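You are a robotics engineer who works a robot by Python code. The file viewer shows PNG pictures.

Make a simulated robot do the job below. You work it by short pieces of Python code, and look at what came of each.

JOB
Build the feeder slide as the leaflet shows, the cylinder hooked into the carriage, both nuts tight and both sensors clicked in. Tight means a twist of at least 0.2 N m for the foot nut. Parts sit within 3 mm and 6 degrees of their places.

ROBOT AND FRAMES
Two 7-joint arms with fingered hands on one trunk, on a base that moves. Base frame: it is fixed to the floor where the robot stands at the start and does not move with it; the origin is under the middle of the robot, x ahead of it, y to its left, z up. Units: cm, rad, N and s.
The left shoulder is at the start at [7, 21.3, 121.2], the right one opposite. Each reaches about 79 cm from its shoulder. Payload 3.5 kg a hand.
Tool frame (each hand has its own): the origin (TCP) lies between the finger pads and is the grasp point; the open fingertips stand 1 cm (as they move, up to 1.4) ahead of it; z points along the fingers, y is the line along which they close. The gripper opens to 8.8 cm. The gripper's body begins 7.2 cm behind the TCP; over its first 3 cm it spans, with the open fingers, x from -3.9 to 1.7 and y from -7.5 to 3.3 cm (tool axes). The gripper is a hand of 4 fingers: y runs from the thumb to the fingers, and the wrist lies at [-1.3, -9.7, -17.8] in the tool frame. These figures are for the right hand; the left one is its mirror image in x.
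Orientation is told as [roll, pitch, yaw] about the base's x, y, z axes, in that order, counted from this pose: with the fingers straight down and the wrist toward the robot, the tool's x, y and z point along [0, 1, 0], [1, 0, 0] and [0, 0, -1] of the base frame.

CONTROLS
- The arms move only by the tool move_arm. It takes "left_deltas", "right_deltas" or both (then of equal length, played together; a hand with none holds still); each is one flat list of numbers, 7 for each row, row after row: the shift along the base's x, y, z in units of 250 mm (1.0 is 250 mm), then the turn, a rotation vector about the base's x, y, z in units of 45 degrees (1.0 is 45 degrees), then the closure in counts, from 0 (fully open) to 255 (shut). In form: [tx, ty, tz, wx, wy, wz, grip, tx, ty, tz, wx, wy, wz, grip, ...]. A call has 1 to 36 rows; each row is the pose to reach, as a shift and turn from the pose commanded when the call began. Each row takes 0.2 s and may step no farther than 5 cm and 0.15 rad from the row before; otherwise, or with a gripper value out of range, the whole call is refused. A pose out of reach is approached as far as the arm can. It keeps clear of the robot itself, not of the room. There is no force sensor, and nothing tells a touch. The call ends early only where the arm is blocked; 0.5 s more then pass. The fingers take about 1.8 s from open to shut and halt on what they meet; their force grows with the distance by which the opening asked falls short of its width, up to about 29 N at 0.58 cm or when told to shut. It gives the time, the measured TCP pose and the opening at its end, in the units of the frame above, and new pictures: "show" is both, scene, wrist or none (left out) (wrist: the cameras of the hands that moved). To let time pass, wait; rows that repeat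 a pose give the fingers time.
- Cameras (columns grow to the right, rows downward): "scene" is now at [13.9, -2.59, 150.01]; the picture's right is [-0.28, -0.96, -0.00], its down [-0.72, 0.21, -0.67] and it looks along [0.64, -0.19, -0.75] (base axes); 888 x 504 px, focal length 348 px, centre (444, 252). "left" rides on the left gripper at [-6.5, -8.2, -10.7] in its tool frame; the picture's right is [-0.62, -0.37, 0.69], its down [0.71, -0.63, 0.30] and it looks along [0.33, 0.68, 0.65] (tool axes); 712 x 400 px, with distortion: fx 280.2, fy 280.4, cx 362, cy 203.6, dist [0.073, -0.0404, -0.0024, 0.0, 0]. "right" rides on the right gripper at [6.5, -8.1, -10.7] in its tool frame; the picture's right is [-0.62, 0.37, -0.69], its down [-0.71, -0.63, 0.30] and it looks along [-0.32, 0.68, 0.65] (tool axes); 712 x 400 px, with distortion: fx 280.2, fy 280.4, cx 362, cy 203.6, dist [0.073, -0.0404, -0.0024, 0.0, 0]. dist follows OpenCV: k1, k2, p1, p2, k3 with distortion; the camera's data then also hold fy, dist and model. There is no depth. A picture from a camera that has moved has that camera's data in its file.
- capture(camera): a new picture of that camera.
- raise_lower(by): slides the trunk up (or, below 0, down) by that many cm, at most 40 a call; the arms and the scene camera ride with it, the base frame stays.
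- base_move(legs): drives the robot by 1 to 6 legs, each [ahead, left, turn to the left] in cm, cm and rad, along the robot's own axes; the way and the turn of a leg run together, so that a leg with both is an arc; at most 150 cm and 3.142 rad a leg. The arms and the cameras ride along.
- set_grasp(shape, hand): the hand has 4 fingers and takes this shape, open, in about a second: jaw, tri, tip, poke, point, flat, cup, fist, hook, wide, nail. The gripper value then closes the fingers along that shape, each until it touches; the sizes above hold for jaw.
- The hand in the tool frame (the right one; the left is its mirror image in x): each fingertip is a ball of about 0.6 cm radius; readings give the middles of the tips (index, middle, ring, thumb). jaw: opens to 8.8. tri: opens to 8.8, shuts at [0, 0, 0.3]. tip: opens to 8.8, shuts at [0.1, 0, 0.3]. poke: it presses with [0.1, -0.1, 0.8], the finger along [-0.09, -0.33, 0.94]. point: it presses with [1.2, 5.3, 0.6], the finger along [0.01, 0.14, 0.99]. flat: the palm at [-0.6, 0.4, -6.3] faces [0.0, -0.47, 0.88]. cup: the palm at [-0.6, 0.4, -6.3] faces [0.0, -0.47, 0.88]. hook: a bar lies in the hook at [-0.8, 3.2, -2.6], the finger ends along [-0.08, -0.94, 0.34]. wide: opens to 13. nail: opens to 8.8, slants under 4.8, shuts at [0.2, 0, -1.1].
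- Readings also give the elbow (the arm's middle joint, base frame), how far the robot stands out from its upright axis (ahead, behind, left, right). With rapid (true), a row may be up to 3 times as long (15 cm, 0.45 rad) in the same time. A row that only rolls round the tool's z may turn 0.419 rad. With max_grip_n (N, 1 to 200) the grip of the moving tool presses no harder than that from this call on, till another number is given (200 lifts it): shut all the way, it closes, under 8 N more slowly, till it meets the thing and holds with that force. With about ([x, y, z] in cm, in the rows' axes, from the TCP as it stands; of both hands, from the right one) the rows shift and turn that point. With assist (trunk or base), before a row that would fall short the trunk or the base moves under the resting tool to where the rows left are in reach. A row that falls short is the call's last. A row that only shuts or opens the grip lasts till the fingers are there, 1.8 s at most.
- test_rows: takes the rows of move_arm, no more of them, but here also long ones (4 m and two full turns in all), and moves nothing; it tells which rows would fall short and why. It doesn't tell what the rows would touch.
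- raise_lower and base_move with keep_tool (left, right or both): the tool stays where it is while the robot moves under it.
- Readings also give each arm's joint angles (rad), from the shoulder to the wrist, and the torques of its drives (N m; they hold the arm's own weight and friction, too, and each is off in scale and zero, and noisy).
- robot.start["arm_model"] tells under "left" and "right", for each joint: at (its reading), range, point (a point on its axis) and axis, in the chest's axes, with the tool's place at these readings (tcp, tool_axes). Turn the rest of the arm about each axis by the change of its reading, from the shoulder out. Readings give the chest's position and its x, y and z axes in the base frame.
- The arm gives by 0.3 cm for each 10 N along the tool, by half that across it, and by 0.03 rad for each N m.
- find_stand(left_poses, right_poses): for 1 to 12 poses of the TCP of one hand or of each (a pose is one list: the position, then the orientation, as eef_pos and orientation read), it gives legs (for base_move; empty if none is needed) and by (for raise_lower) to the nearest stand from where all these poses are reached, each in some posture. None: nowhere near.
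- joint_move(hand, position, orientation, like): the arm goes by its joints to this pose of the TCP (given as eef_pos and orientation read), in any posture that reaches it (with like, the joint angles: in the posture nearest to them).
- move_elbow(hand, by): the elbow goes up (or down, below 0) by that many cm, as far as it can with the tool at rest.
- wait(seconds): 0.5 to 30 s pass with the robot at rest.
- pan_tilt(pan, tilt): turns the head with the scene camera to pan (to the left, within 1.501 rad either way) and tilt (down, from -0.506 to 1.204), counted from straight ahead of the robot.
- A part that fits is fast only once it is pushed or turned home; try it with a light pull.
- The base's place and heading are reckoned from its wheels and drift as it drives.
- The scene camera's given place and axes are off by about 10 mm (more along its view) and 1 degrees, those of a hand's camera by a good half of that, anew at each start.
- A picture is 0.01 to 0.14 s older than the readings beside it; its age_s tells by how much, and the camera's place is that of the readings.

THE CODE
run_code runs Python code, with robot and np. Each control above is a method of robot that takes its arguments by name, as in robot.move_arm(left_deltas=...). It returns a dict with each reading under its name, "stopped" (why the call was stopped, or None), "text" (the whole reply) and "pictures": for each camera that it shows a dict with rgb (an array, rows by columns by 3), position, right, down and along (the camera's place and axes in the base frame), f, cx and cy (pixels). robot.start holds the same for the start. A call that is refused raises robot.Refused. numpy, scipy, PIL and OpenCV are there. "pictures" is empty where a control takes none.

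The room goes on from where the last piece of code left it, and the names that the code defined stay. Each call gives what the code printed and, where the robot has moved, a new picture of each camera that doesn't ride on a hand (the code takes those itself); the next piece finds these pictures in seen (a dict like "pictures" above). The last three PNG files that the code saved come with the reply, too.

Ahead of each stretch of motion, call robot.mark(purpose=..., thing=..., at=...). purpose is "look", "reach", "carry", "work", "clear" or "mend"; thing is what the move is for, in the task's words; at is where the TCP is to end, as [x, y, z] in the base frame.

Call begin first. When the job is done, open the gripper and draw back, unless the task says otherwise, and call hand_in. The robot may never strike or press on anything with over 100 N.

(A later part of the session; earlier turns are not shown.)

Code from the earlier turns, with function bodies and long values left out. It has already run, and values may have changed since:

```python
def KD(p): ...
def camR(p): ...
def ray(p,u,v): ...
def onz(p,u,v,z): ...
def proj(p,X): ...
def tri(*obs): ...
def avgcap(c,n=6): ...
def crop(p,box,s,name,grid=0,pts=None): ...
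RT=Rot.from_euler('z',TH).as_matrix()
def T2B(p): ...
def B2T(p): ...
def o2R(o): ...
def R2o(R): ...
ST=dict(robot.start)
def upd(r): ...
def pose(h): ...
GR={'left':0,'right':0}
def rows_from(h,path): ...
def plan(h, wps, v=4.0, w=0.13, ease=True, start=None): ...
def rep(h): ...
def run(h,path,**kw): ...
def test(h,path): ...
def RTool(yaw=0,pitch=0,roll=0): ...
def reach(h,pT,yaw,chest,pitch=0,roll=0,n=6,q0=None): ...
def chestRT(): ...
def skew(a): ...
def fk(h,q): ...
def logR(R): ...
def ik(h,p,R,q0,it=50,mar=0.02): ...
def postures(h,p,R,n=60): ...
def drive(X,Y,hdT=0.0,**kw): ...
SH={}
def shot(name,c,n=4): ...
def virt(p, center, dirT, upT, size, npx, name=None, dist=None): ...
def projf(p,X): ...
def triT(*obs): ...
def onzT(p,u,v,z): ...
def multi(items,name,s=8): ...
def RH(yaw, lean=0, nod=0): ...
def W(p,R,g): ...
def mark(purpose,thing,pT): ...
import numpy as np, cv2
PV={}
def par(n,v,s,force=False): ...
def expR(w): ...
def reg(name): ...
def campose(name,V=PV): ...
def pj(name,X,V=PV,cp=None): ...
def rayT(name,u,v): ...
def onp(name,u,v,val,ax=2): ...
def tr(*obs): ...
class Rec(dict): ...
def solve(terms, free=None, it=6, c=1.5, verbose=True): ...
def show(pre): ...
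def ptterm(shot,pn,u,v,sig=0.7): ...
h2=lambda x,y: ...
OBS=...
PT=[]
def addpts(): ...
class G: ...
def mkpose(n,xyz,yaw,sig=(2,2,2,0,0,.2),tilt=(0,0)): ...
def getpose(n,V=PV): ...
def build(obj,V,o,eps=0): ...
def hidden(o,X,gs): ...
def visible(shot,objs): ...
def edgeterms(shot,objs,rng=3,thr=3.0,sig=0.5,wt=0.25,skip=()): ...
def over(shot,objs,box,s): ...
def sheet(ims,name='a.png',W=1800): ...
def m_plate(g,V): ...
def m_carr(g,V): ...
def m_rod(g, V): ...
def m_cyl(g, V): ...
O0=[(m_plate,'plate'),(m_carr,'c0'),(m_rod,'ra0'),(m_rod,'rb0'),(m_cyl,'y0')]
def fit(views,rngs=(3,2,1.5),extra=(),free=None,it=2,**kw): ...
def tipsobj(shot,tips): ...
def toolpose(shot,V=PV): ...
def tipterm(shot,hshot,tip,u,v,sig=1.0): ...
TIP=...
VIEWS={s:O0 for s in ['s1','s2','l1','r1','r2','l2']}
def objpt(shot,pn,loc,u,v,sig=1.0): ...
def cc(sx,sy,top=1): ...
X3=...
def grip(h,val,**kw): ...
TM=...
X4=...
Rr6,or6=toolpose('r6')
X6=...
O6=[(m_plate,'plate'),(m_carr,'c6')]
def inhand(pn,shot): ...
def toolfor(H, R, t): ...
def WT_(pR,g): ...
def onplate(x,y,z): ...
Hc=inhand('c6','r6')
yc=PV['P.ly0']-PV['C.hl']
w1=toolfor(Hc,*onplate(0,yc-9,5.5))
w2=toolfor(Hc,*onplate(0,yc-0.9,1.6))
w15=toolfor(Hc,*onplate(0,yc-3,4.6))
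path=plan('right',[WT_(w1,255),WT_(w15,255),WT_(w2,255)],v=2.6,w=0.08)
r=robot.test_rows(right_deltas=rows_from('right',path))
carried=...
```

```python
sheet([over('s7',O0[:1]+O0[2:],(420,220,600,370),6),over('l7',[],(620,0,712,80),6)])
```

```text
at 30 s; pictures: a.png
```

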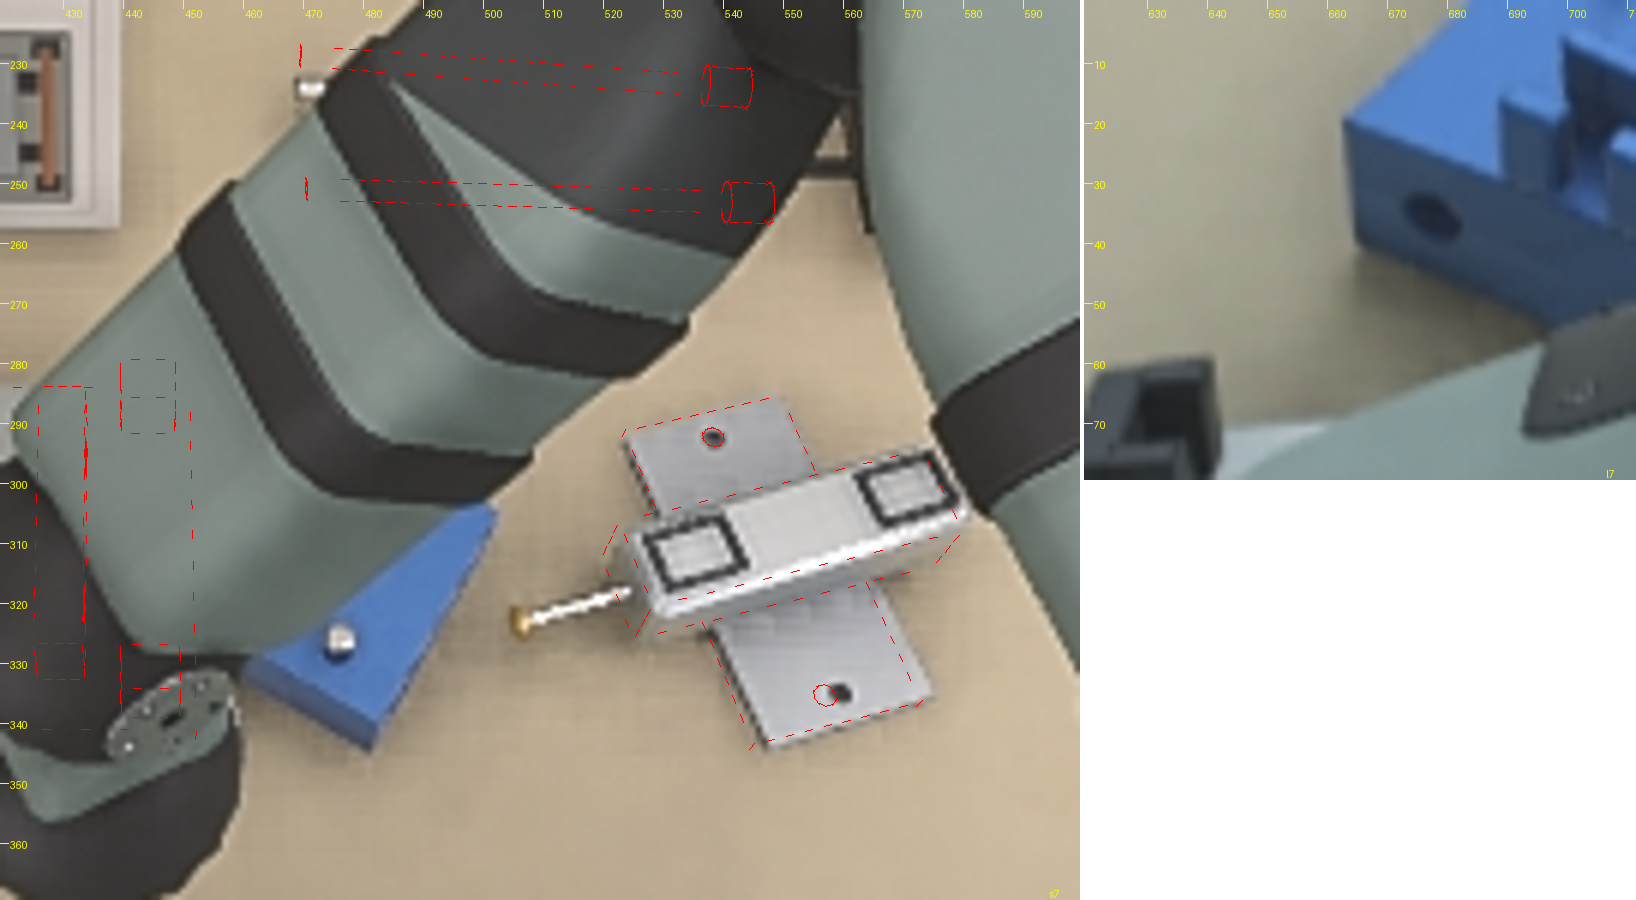

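```python
SH['r7']['mask']=[[(315,250),(330,205),(380,160),(445,125),(712,150),(712,400),(480,400),(440,280),(380,282),(320,265)]]
mkpose('c8',[67,-1,82.06],-0.52,(3,3,.05,0,0,.5))
X8=[objpt('s7','c8',cc(-1,-1),482.3,340),objpt('s7','c8',cc(-1,-1,0),481,344.5),objpt('s7','c8',cc(1,-1),502,305),objpt('s7','c8',cc(-1,1,0),459.5,332),objpt('l7','c8',cc(1,1),662.5,19.5),objpt('l7','c8',cc(1,1,0),665,40.3)]
solve(X8,free=lambda k:k.startswith('c8'),c=100); show('c8'); print([f(PV).round(1) for f in X8])
par('P.sh',2.0,0.5,force=True); par('P.sr',0.3,0.02,force=True)
VIEWS['r7']=[(m_plate,'plate')]
EX=PT+TIP+X3+X4+X6
T0=fit(VIEWS,rngs=(3,2,1.5),extra=EX,skip=('rod',),it=2)
for c in ('right','P.','C.','plate','c0','r7'): show(c)
def tooly(shot,u,v,x):
    R,t=toolpose(shot); o,d=rayT(shot,u,v); o=R.T@(o-t); d=R.T@d; return (o+d*(x-o[0])/d[0]).round(2)
def totool(shot,X): R,t=toolpose(shot); return (R.T@(np.array(X)-t)).round(2)
for n,a,b in [('thumbIP',('r1',299,311),('s1',750.5,263)),('thumbIP wide',('r2',299,342),('s2',569.5,237.5)),('DIP',('r1',369,167),('s1',711,206)),('PIP',('r1',391,157),('s1',723.5,200)),('thumb MCP',('r1',374,292),('s1',767,247))]:
    X,e=tr(a,b); print(n,totool(a[0],X),e)
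print('r5 thumbIP',tooly('r5',298,314,0.7),'r6',tooly('r6',305,305.5,0.7),'r7',tooly('r7',336,241,.7))
sheet([over('r7',VIEWS['r7'],(0,100,340,400),5)])
```

```text
n 12 median|r| 1.03 rms 2.23
c8.x=67.06(0.05) c8.y=-0.11(0.07) c8.z=82.04(0.05) c8.rx=0.0000(0.0000) c8.ry=0.0000(0.0000) c8.a=-0.5075(0.0135)
[array([ 2.3, -0.4]), array([2. , 0.3]), array([ 0.8, -1.3]), array([-6. , -3.1]), array([1.2, 0.1]), array([0.4, 0.1])]
n 3283 median|r| 0.45 rms 1.31
n 3272 median|r| 0.42 rms 0.97
n 3245 median|r| 0.4 rms 0.8
right.t0=0.63(0.04) right.r0=-0.0054(0.0016) right.t1=0.81(0.04) right.r1=0.0065(0.0015) right.t2=0.50(0.07) right.r2=0.0042(0.0014)
P.hw=6.14(0.01) P.y0=-16.31(0.21) P.y1=17.13(0.21) P.th=1.40(0.70) P.pw=6.01(0.01) P.py0=6.78(0.21) P.py1=13.20(0.21) P.ph=2.05(0.03) P.lw=4.47(0.01) P.ly0=1.58(0.21) P.ly1=3.52(0.21) P.lh=3.28(0.03) P.ry0=-12.74(0.21) P.ry1=-11.21(0.21) P.hx=2.60(0.02) P.hz=1.74(0.03) P.hr=0.51(0.01) P.sx=4.76(0.01) P.sy=9.91(0.21) P.sh=2.00(0.50) P.sr=0.27(0.01) P.uy0=-15.78(0.21) P.uy1=-13.92(0.21) P.ux0=4.33(0.02) P.ux1=5.76(0.02) P.uh=2.74(0.05)
C.hw=4.17(0.01) C.hl=3.27(0.01) C.h=3.14(0.03) C.hz=1.63(0.05) C.px=2.79(0.03) C.py=-0.99(0.02) C.pr1=0.46(0.02) C.pr2=0.28(0.02) C.ph=1.00(0.40)
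plate.x=68.08(0.06) plate.y=21.49(0.21) plate.z=83.42(0.07) plate.rx=0.0000(0.0000) plate.ry=0.0000(0.0000) plate.a=0.0097(0.0013)
c0.x=98.77(0.05) c0.y=-5.12(0.04) c0.z=82.08(0.07) c0.rx=0.0000(0.0000) c0.ry=0.0000(0.0000) c0.a=-0.9516(0.0026)
r7.t0=-0.02(0.03) r7.r0=-0.0013(0.0013) r7.t1=0.00(0.03) r7.r1=0.0004(0.0014) r7.t2=-0.05(0.03) r7.r2=0.0006(0.0013)
thumbIP [ 0.92 -4.41 -1.8 ] [0.02, 0.02]
thumbIP wide [ 0.74 -5.55 -2.41] [0.03, 0.03]
DIP [ 1.19  4.77 -0.91] [0.02, 0.02]
PIP [ 1.35  3.95 -3.04] [0.02, 0.02]
thumb MCP [-0.47 -3.01 -3.34] [0.15, 0.15]
r5 thumbIP [ 0.7  -4.58 -1.43] r6 [ 0.7  -4.3  -1.64] r7 [ 0.7  -0.86 -1.15]
at 30 s; pictures: a.png
```

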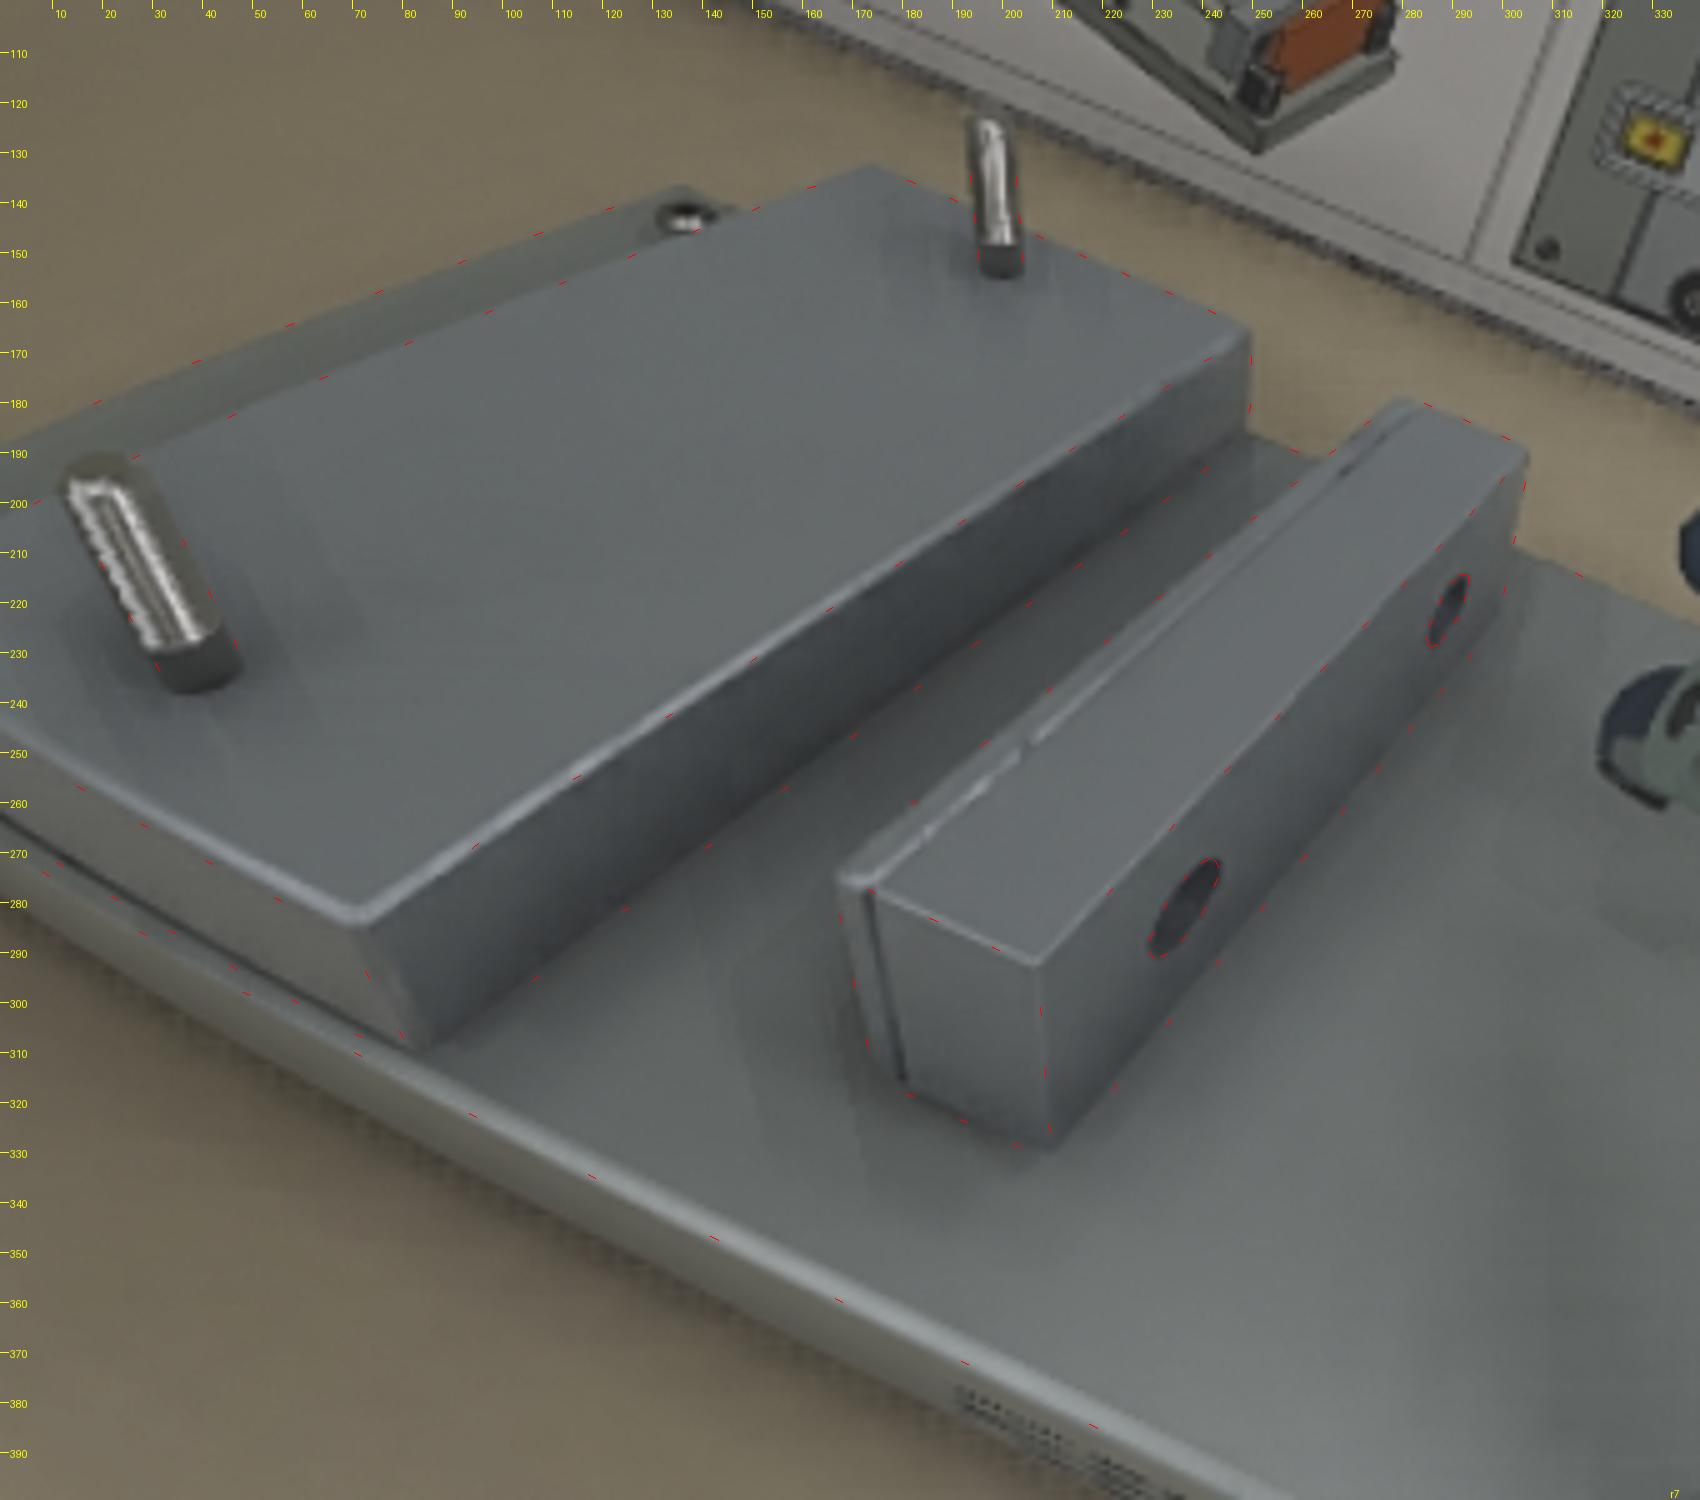

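```python
X8=[f for i,f in enumerate(X8) if i!=3]; solve(X8,free=lambda k:k.startswith('c8'),c=100); show('c8')
sheet([over('r6',[],(335,140,435,220),8),over('r7',[],(310,140,440,280),6),over('l7',[],(585,90,712,215),6),over('r5',[],(270,150,400,250),6)])
def loc(pn,X): R,t=getpose(pn); return (R.T@(np.array(X)-t)).round(2)
print('r6 DIP',tooly('r6',360,178,1.2),'PIP',tooly('r6',386,166,1.35))
```

```text
n 10 median|r| 0.26 rms 0.29
c8.x=67.07(0.06) c8.y=0.11(0.08) c8.z=82.06(0.05) c8.rx=0.0000(0.0000) c8.ry=0.0000(0.0000) c8.a=-0.5502(0.0148)
r6 DIP [ 1.2   3.33 -0.81] PIP [ 1.35  2.69 -3.08]
at 30 s; pictures: a.png
```

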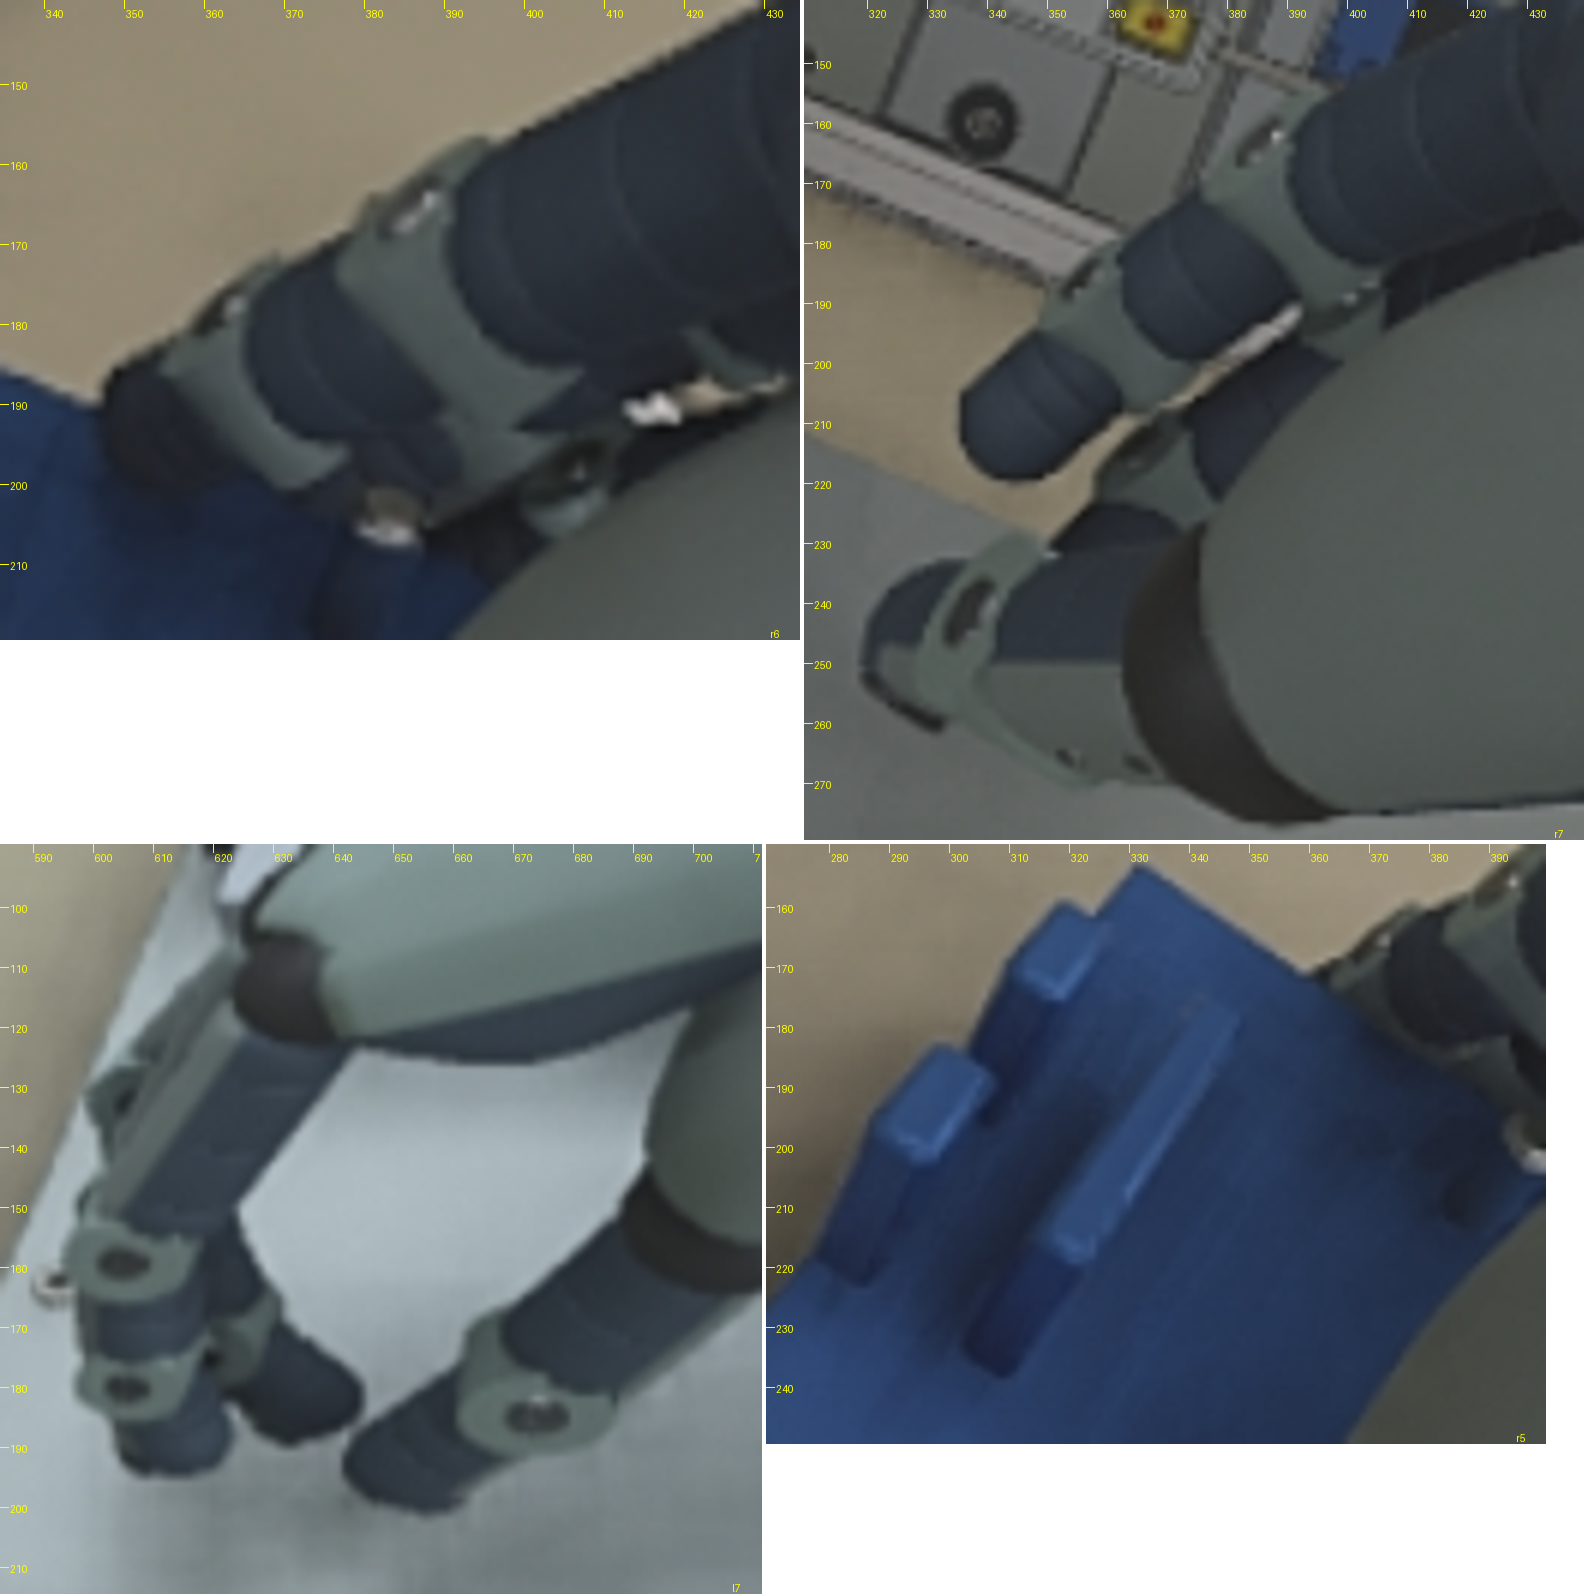

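```python
D_=[([2.965,-0.066,-0.942,2.349,-0.686,-0.206,-0.559],[5.45,-3.1,-0.77,-5.65,-0.36,0.45,0.04]),
([2.559,-0.213,-0.227,2.164,-0.293,0.236,0.052],[11.41,0.75,-1.42,-3.71,0.04,0.63,0.04]),
([1.784,-0.298,0.099,0.927,0.564,-0.26,1.059],[16.73,0.46,-0.82,-6.77,0.62,0.47,-0.03]),
([1.496,-0.312,-0.003,0.602,0.56,-0.3,1.044],[17.36,-0.12,-0.46,-6.26,0.5,0.6,0.08]),
([1.731,-0.215,0.803,1.991,0.654,1.15,0.606],[10.58,1.08,3.65,0.64,0.03,0.86,0.1])]
q6=[2.304,-0.173,0.281,2.36,-0.005,0.782,0.387]; t6=np.array([12.51,2.26,0.67,-1.24,-0.29,1.06,0.03])
def reg_g(q,h='right'):
    x,R,P_,A=fk(h,q); cols=[]
    def tq(pt,upto): return np.array([A[j]@np.cross((pt-P_[j])/100,[0,0,9.81]) if j<=upto else 0 for j in range(7)])
    cols=[tq((P_[1]+P_[3])/2,2),tq((P_[3]+P_[4])/2,3),tq(P_[5],4),tq(P_[5]+A[6]*(-6)*np.sign(A[6]@(P_[5]-x)),6),tq(x,6)]
    return np.array(cols).T
sg=np.array([.5,.5,.3,.3,.08,.08,.05])
A_=np.vstack([reg_g(q)/sg[:,None] for q,t in D_]); b_=np.concatenate([np.array(t)/sg for q,t in D_])
m_=np.linalg.lstsq(A_,b_,rcond=None)[0]; print(m_)
for q,t in D_: print((t-reg_g(q)@m_).round(2))
print('loaded',(t6-reg_g(q6)@m_).round(2),'per kg',reg_g(q6)[:,-1].round(2))
R,t=getpose('c0')
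def onloc(shot,pn,u,v,val,ax=2):
    R,t=pn(PV) if callable(pn) else getpose(pn); o,d=rayT(shot,u,v); o=R.T@(o-t); d=R.T@d; return (o+d*(val-o[ax])/d[ax]).round(2)
print([onloc('r5','c0',u,v,3.14) for u,v in [(285.5,223.5),(277.5,218),(308.5,238.5),(302,233.5)]])
print([onloc('r5','c0',u,v,4.7) for u,v in [(295,202),(287,196),(307.5,189),(299,183),(318,175.5),(309.5,169),(326,163.5),(319,158.5),(322,219),(315.5,215),(349,178)]])
```

```text
[-0.28893043  3.18600854 -0.36291512  1.35206764  0.0825053 ]
[-0.54  1.05  0.36 -0.53  0.18 -0.02  0.03]
[ 0.19  0.28  0.66  0.09 -0.01  0.07  0.03]
[-0.32 -0.55 -0.18 -1.01  0.09 -0.08 -0.04]
[ 0.23  0.21  0.31 -0.31 -0.01  0.04  0.07]
[ 0.44 -0.13 -1.33  0.82  0.18  0.06  0.08]
loaded [ 2.41  0.01 -0.03 -0.29 -0.13  0.45  0.02] per kg [ 3.25  1.06  0.6  -1.22 -0.45  1.12  0.17]
[array([-1.47,  2.89,  3.14]), array([-1.46,  3.3 ,  3.14]), array([-1.48,  1.71,  3.14]), array([-1.45,  2.06,  3.14])]
[array([-1.38,  2.95,  4.7 ]), array([-1.35,  3.34,  4.7 ]), array([-0.47,  2.9 ,  4.7 ]), array([-0.46,  3.32,  4.7 ]), array([0.5 , 2.91, 4.7 ]), array([0.54, 3.38, 4.7 ]), array([1.42, 2.98, 4.7 ]), array([1.43, 3.37, 4.7 ]), array([-1.35,  1.7 ,  4.7 ]), array([-1.36,  2.  ,  4.7 ]), array([1.49, 1.73, 4.7 ])]
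at 30 s; pictures: none, as the robot has not moved
```

```python
def gpose(pn,off,yawrel,lean=0,nod=0):
    R,t=getpose(pn); yw=np.degrees(PV[pn+'.a'])+yawrel
    return t+R@np.array(off,float), RT.T@RH(yw,lean,nod)
pre=gpose('c8',[-.2,0.05,8],90,0,5)
mark('mend','carriage',gpose('c8',[-.2,0.05,2.2],90,0,5)[0])
upd(robot.set_grasp(shape='jaw',hand='right')); GR['right']=0
path=plan('right',[W([67.5,11,93],RH(28,18,-2),10),WT_(pre,28)],v=4)
r=robot.test_rows(right_deltas=rows_from('right',path)); print(r['text'])
if 'fall short' not in r['text']:
    run('right',path); print(ST['right_fingertips'])
    r8=shot('r8','right'); s8=shot('s8','scene'); l8=shot('l8','left'); r8['tips']=ST['right_fingertips']
    O8=[(m_plate,'plate'),(m_carr,'c8')]
    sheet([over('r8',O8+[tipsobj('r8',r8['tips'])],(0,0,712,400),2.5)])
```

```text
every row is in reach
right fingertips at the last pose, as now bent (base frame): [[66.8, -18.8, 89.5], [67.7, -19.9, 89.3], [68.3, -21.2, 89.6], [59.5, -25.3, 90.3]]
right T [67.06  0.4  90.11] rpy(deg) [-0.1  4.9 58.2] w 7.62 q [2.222, 0.07, 0.229, 2.213, -0.241, 0.298, -1.007] elbowT [ 61. -16. 137.] tau [11.9, -0.07, 1.43, -1.07, -0.51, 0.27, 0.03] t 34.9
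[[0.54, 4.5, 0.3], [-0.96, 4.59, 0.32], [-2.34, 4.6, 0.02], [0.0, -4.61, 0.24]]
at 35 s; pictures: scene, a.png
```

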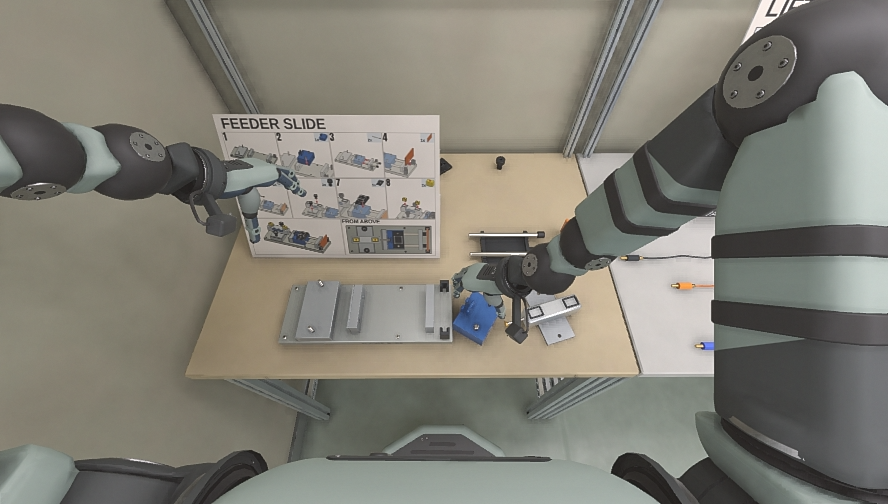

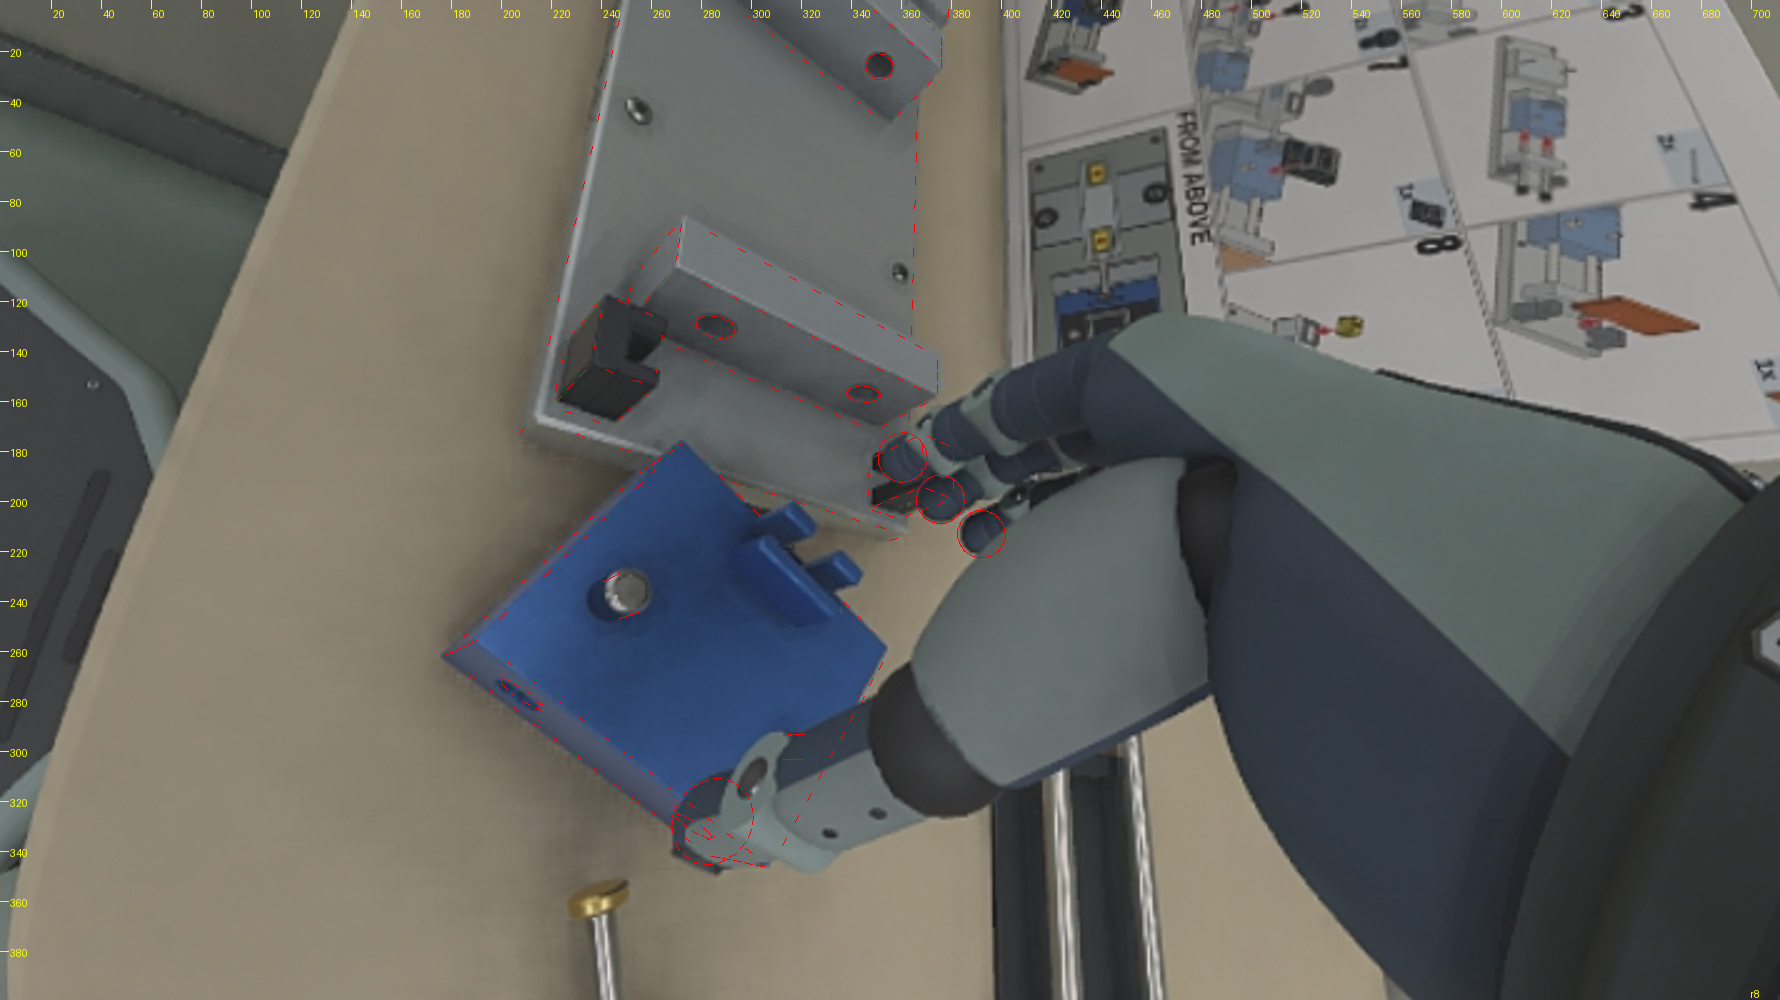

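```python
SH['r8']['mask']=[[(346,172),(385,148),(445,122),(470,120),(712,185),(712,400),(590,400),(485,285),(400,320),(380,332),(330,352),(285,352),(264,342),(266,315),(300,290),(345,275),(362,255),(380,228),(360,208)]]
SH['s8']['mask']=[[(450,268),(490,255),(600,150),(888,0),(888,504),(700,504),(640,270),(545,300),(530,345),(497,340),(490,300),(452,300)]]; SH['l8']['mask']=SH['l1']['mask']+[[(640,0),(712,0),(712,25),(640,60),(600,60)]]
VIEWS.update(r8=O8,s8=O8)
T0=fit(VIEWS,rngs=(2.5,1.5),extra=EX,skip=('rod',),it=2)
for c in ('right','P.','C.','plate','c8','r8'): show(c)
br,e=tr(('r8',239,359),('s7',506,323)); print(br,e)
gp=gpose('c8',[-.2,0.05,1.9],90,0,5)
for t in r8['tips']: print((gp[0]+gp[1]@t).round(2))
print('brass in tool',(gp[1].T@(br-gp[0])).round(2))
```

```text
n 3881 median|r| 0.43 rms 1.13
n 3848 median|r| 0.4 rms 0.81
right.t0=0.64(0.04) right.r0=-0.0059(0.0014) right.t1=0.80(0.04) right.r1=0.0058(0.0014) right.t2=0.47(0.06) right.r2=0.0051(0.0013)
P.hw=6.14(0.01) P.y0=-16.30(0.21) P.y1=17.11(0.21) P.th=1.40(0.70) P.pw=6.00(0.01) P.py0=6.77(0.21) P.py1=13.18(0.21) P.ph=2.05(0.03) P.lw=4.47(0.01) P.ly0=1.58(0.21) P.ly1=3.52(0.21) P.lh=3.25(0.02) P.ry0=-12.73(0.21) P.ry1=-11.20(0.21) P.hx=2.60(0.01) P.hz=1.72(0.02) P.hr=0.51(0.01) P.sx=4.76(0.01) P.sy=9.90(0.21) P.sh=2.00(0.50) P.sr=0.26(0.01) P.uy0=-15.77(0.21) P.uy1=-13.91(0.21) P.ux0=4.33(0.02) P.ux1=5.77(0.02) P.uh=2.71(0.04)
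C.hw=4.17(0.01) C.hl=3.28(0.01) C.h=3.13(0.03) C.hz=1.63(0.05) C.px=2.78(0.02) C.py=-0.99(0.02) C.pr1=0.45(0.02) C.pr2=0.29(0.02) C.ph=1.00(0.40)
plate.x=68.06(0.05) plate.y=21.50(0.21) plate.z=83.49(0.06) plate.rx=0.0000(0.0000) plate.ry=0.0000(0.0000) plate.a=0.0099(0.0012)
c8.x=66.96(0.04) c8.y=0.09(0.04) c8.z=82.06(0.04) c8.rx=0.0000(0.0000) c8.ry=0.0000(0.0000) c8.a=-0.5473(0.0046)
r8.t0=-0.00(0.03) r8.r0=-0.0005(0.0013) r8.t1=-0.02(0.03) r8.r1=0.0004(0.0014) r8.t2=-0.02(0.03) r8.r2=-0.0005(0.0012)
[65.12 -5.25 84.97] [0.05, 0.05]
[68.67  4.32 83.27]
[70.    3.62 83.24]
[71.2   2.93 83.54]
[64.41 -3.7  84.12]
brass in tool [-1.41 -5.63 -0.52]
at 35 s; pictures: none, as the robot has not moved
```

```python
gp=gpose('c8',[-.2,0.0,1.95],90,0,5)
run('right',plan('right',[WT_(gp,28)],v=2.0))
grip('right',255,max_grip_n=200)
r9=shot('r9','right',3); r9['tips']=ST['right_fingertips']
p,R=pose('right')
run('right',[(p+[0,0,.6],R,255),(p+[0,0,1.2],R,255)]); print(ST['right_fingertips'])
r10=shot('r10','right',3); r10['tips']=ST['right_fingertips']
Hc=inhand('c8','r9'); carried('c10',Hc,'r10')
sheet([over('r9',O8+[tipsobj('r9',r9['tips'])],(170,80,470,400),2.9),over('r10',[(m_plate,'plate'),(m_carr,'c10'),tipsobj('r10',r10['tips'])],(170,80,470,400),2.9)])
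```

```text
right T [66.79  0.13 83.87] rpy(deg) [-0.1  4.9 58.8] w 7.62 q [2.0, 0.063, 0.199, 2.103, -0.288, 0.384, -1.105] elbowT [ 64. -16. 131.] tau [12.48, 0.05, 1.35, 0.16, -0.44, 0.28, 0.04] t 36.3
right T [66.76  0.11 83.88] rpy(deg) [-0.1  4.9 58.8] w 6.03 q [2.0, 0.063, 0.199, 2.103, -0.288, 0.384, -1.107] elbowT [ 64. -16. 131.] tau [12.42, 0.34, 1.31, -0.05, -0.5, 0.25, 0.02] t 37.4
[[0.51, 3.74, 0.31], [-0.85, 3.81, 0.27], [-2.28, 3.75, 0.02], [0.01, -3.58, 0.37]] None
right T [ 6.683e+01 -3.000e-02  8.517e+01] rpy(deg) [ 0.  5. 59.] w 5.02 q [2.046, 0.063, 0.204, 2.129, -0.278, 0.365, -1.087] elbowT [ 63. -16. 132.] tau [13.69, 0.12, 1.72, -0.82, -1.12, 0.49, 0.17] t 38.3
[[0.51, 3.74, 0.31], [-1.02, 3.65, 0.34], [-2.47, 3.41, 0.0], [0.13, -3.57, 0.28]]
at 39 s; pictures: scene, a.png
```

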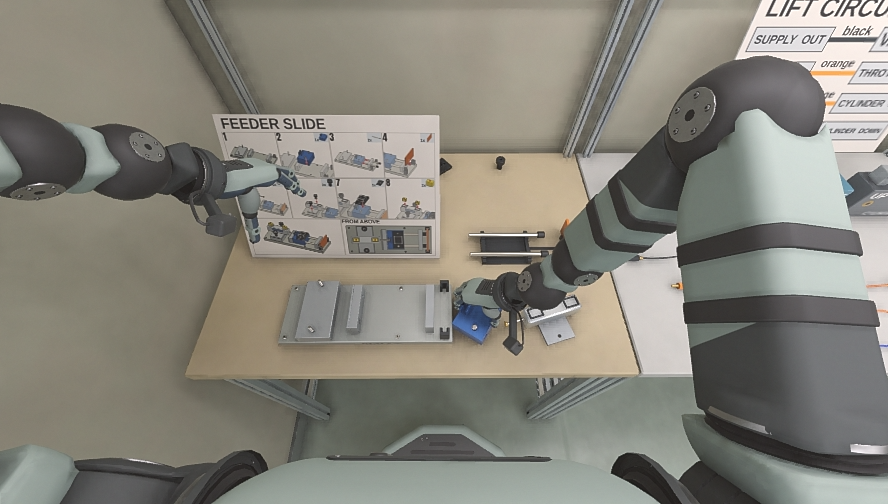

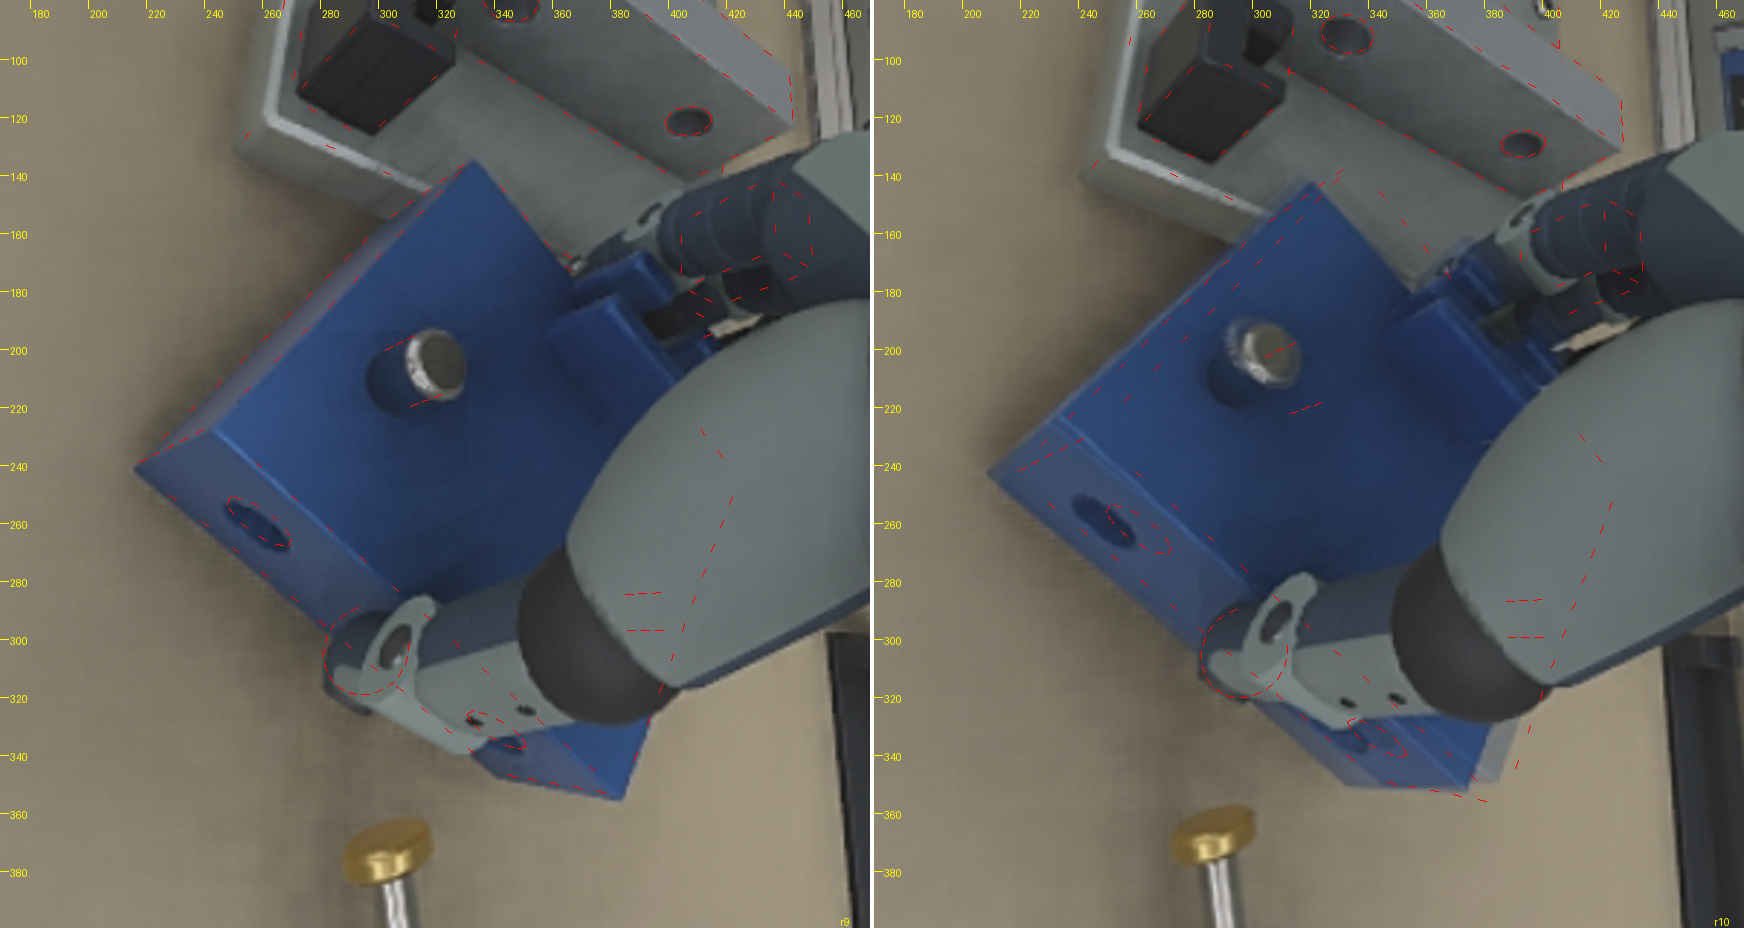

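```python
upd(robot.wait(seconds=0.5)); rep('right'); print(ST['right_fingertips'])
r10=shot('r10b','right',3); r10['tips']=ST['right_fingertips']; s10=shot('s10','scene',3); l10=shot('l10','left',3)
carried('c10',Hc,'r10b')
sheet([over('r10b',[(m_plate,'plate'),(m_carr,'c10'),tipsobj('r10b',r10['tips'])],(170,80,470,400),2.9),over('l10',[(m_carr,'c10')],(600,0,712,80),7),over('s10',[(m_carr,'c10')],(430,270,530,360),7)])
```

```text
right T [66.8   0.2  85.16] rpy(deg) [ 0.   4.9 58.8] w 5.04 q [2.044, 0.065, 0.202, 2.129, -0.281, 0.367, -1.091] elbowT [ 63. -16. 132.] tau [13.2, 0.1, 1.82, -0.65, -0.83, 0.37, 0.06] t 39.1
[[0.51, 3.74, 0.31], [-0.91, 3.72, 0.35], [-2.43, 3.53, -0.02], [0.06, -3.45, 0.37]]
at 39 s; pictures: scene, a.png
```

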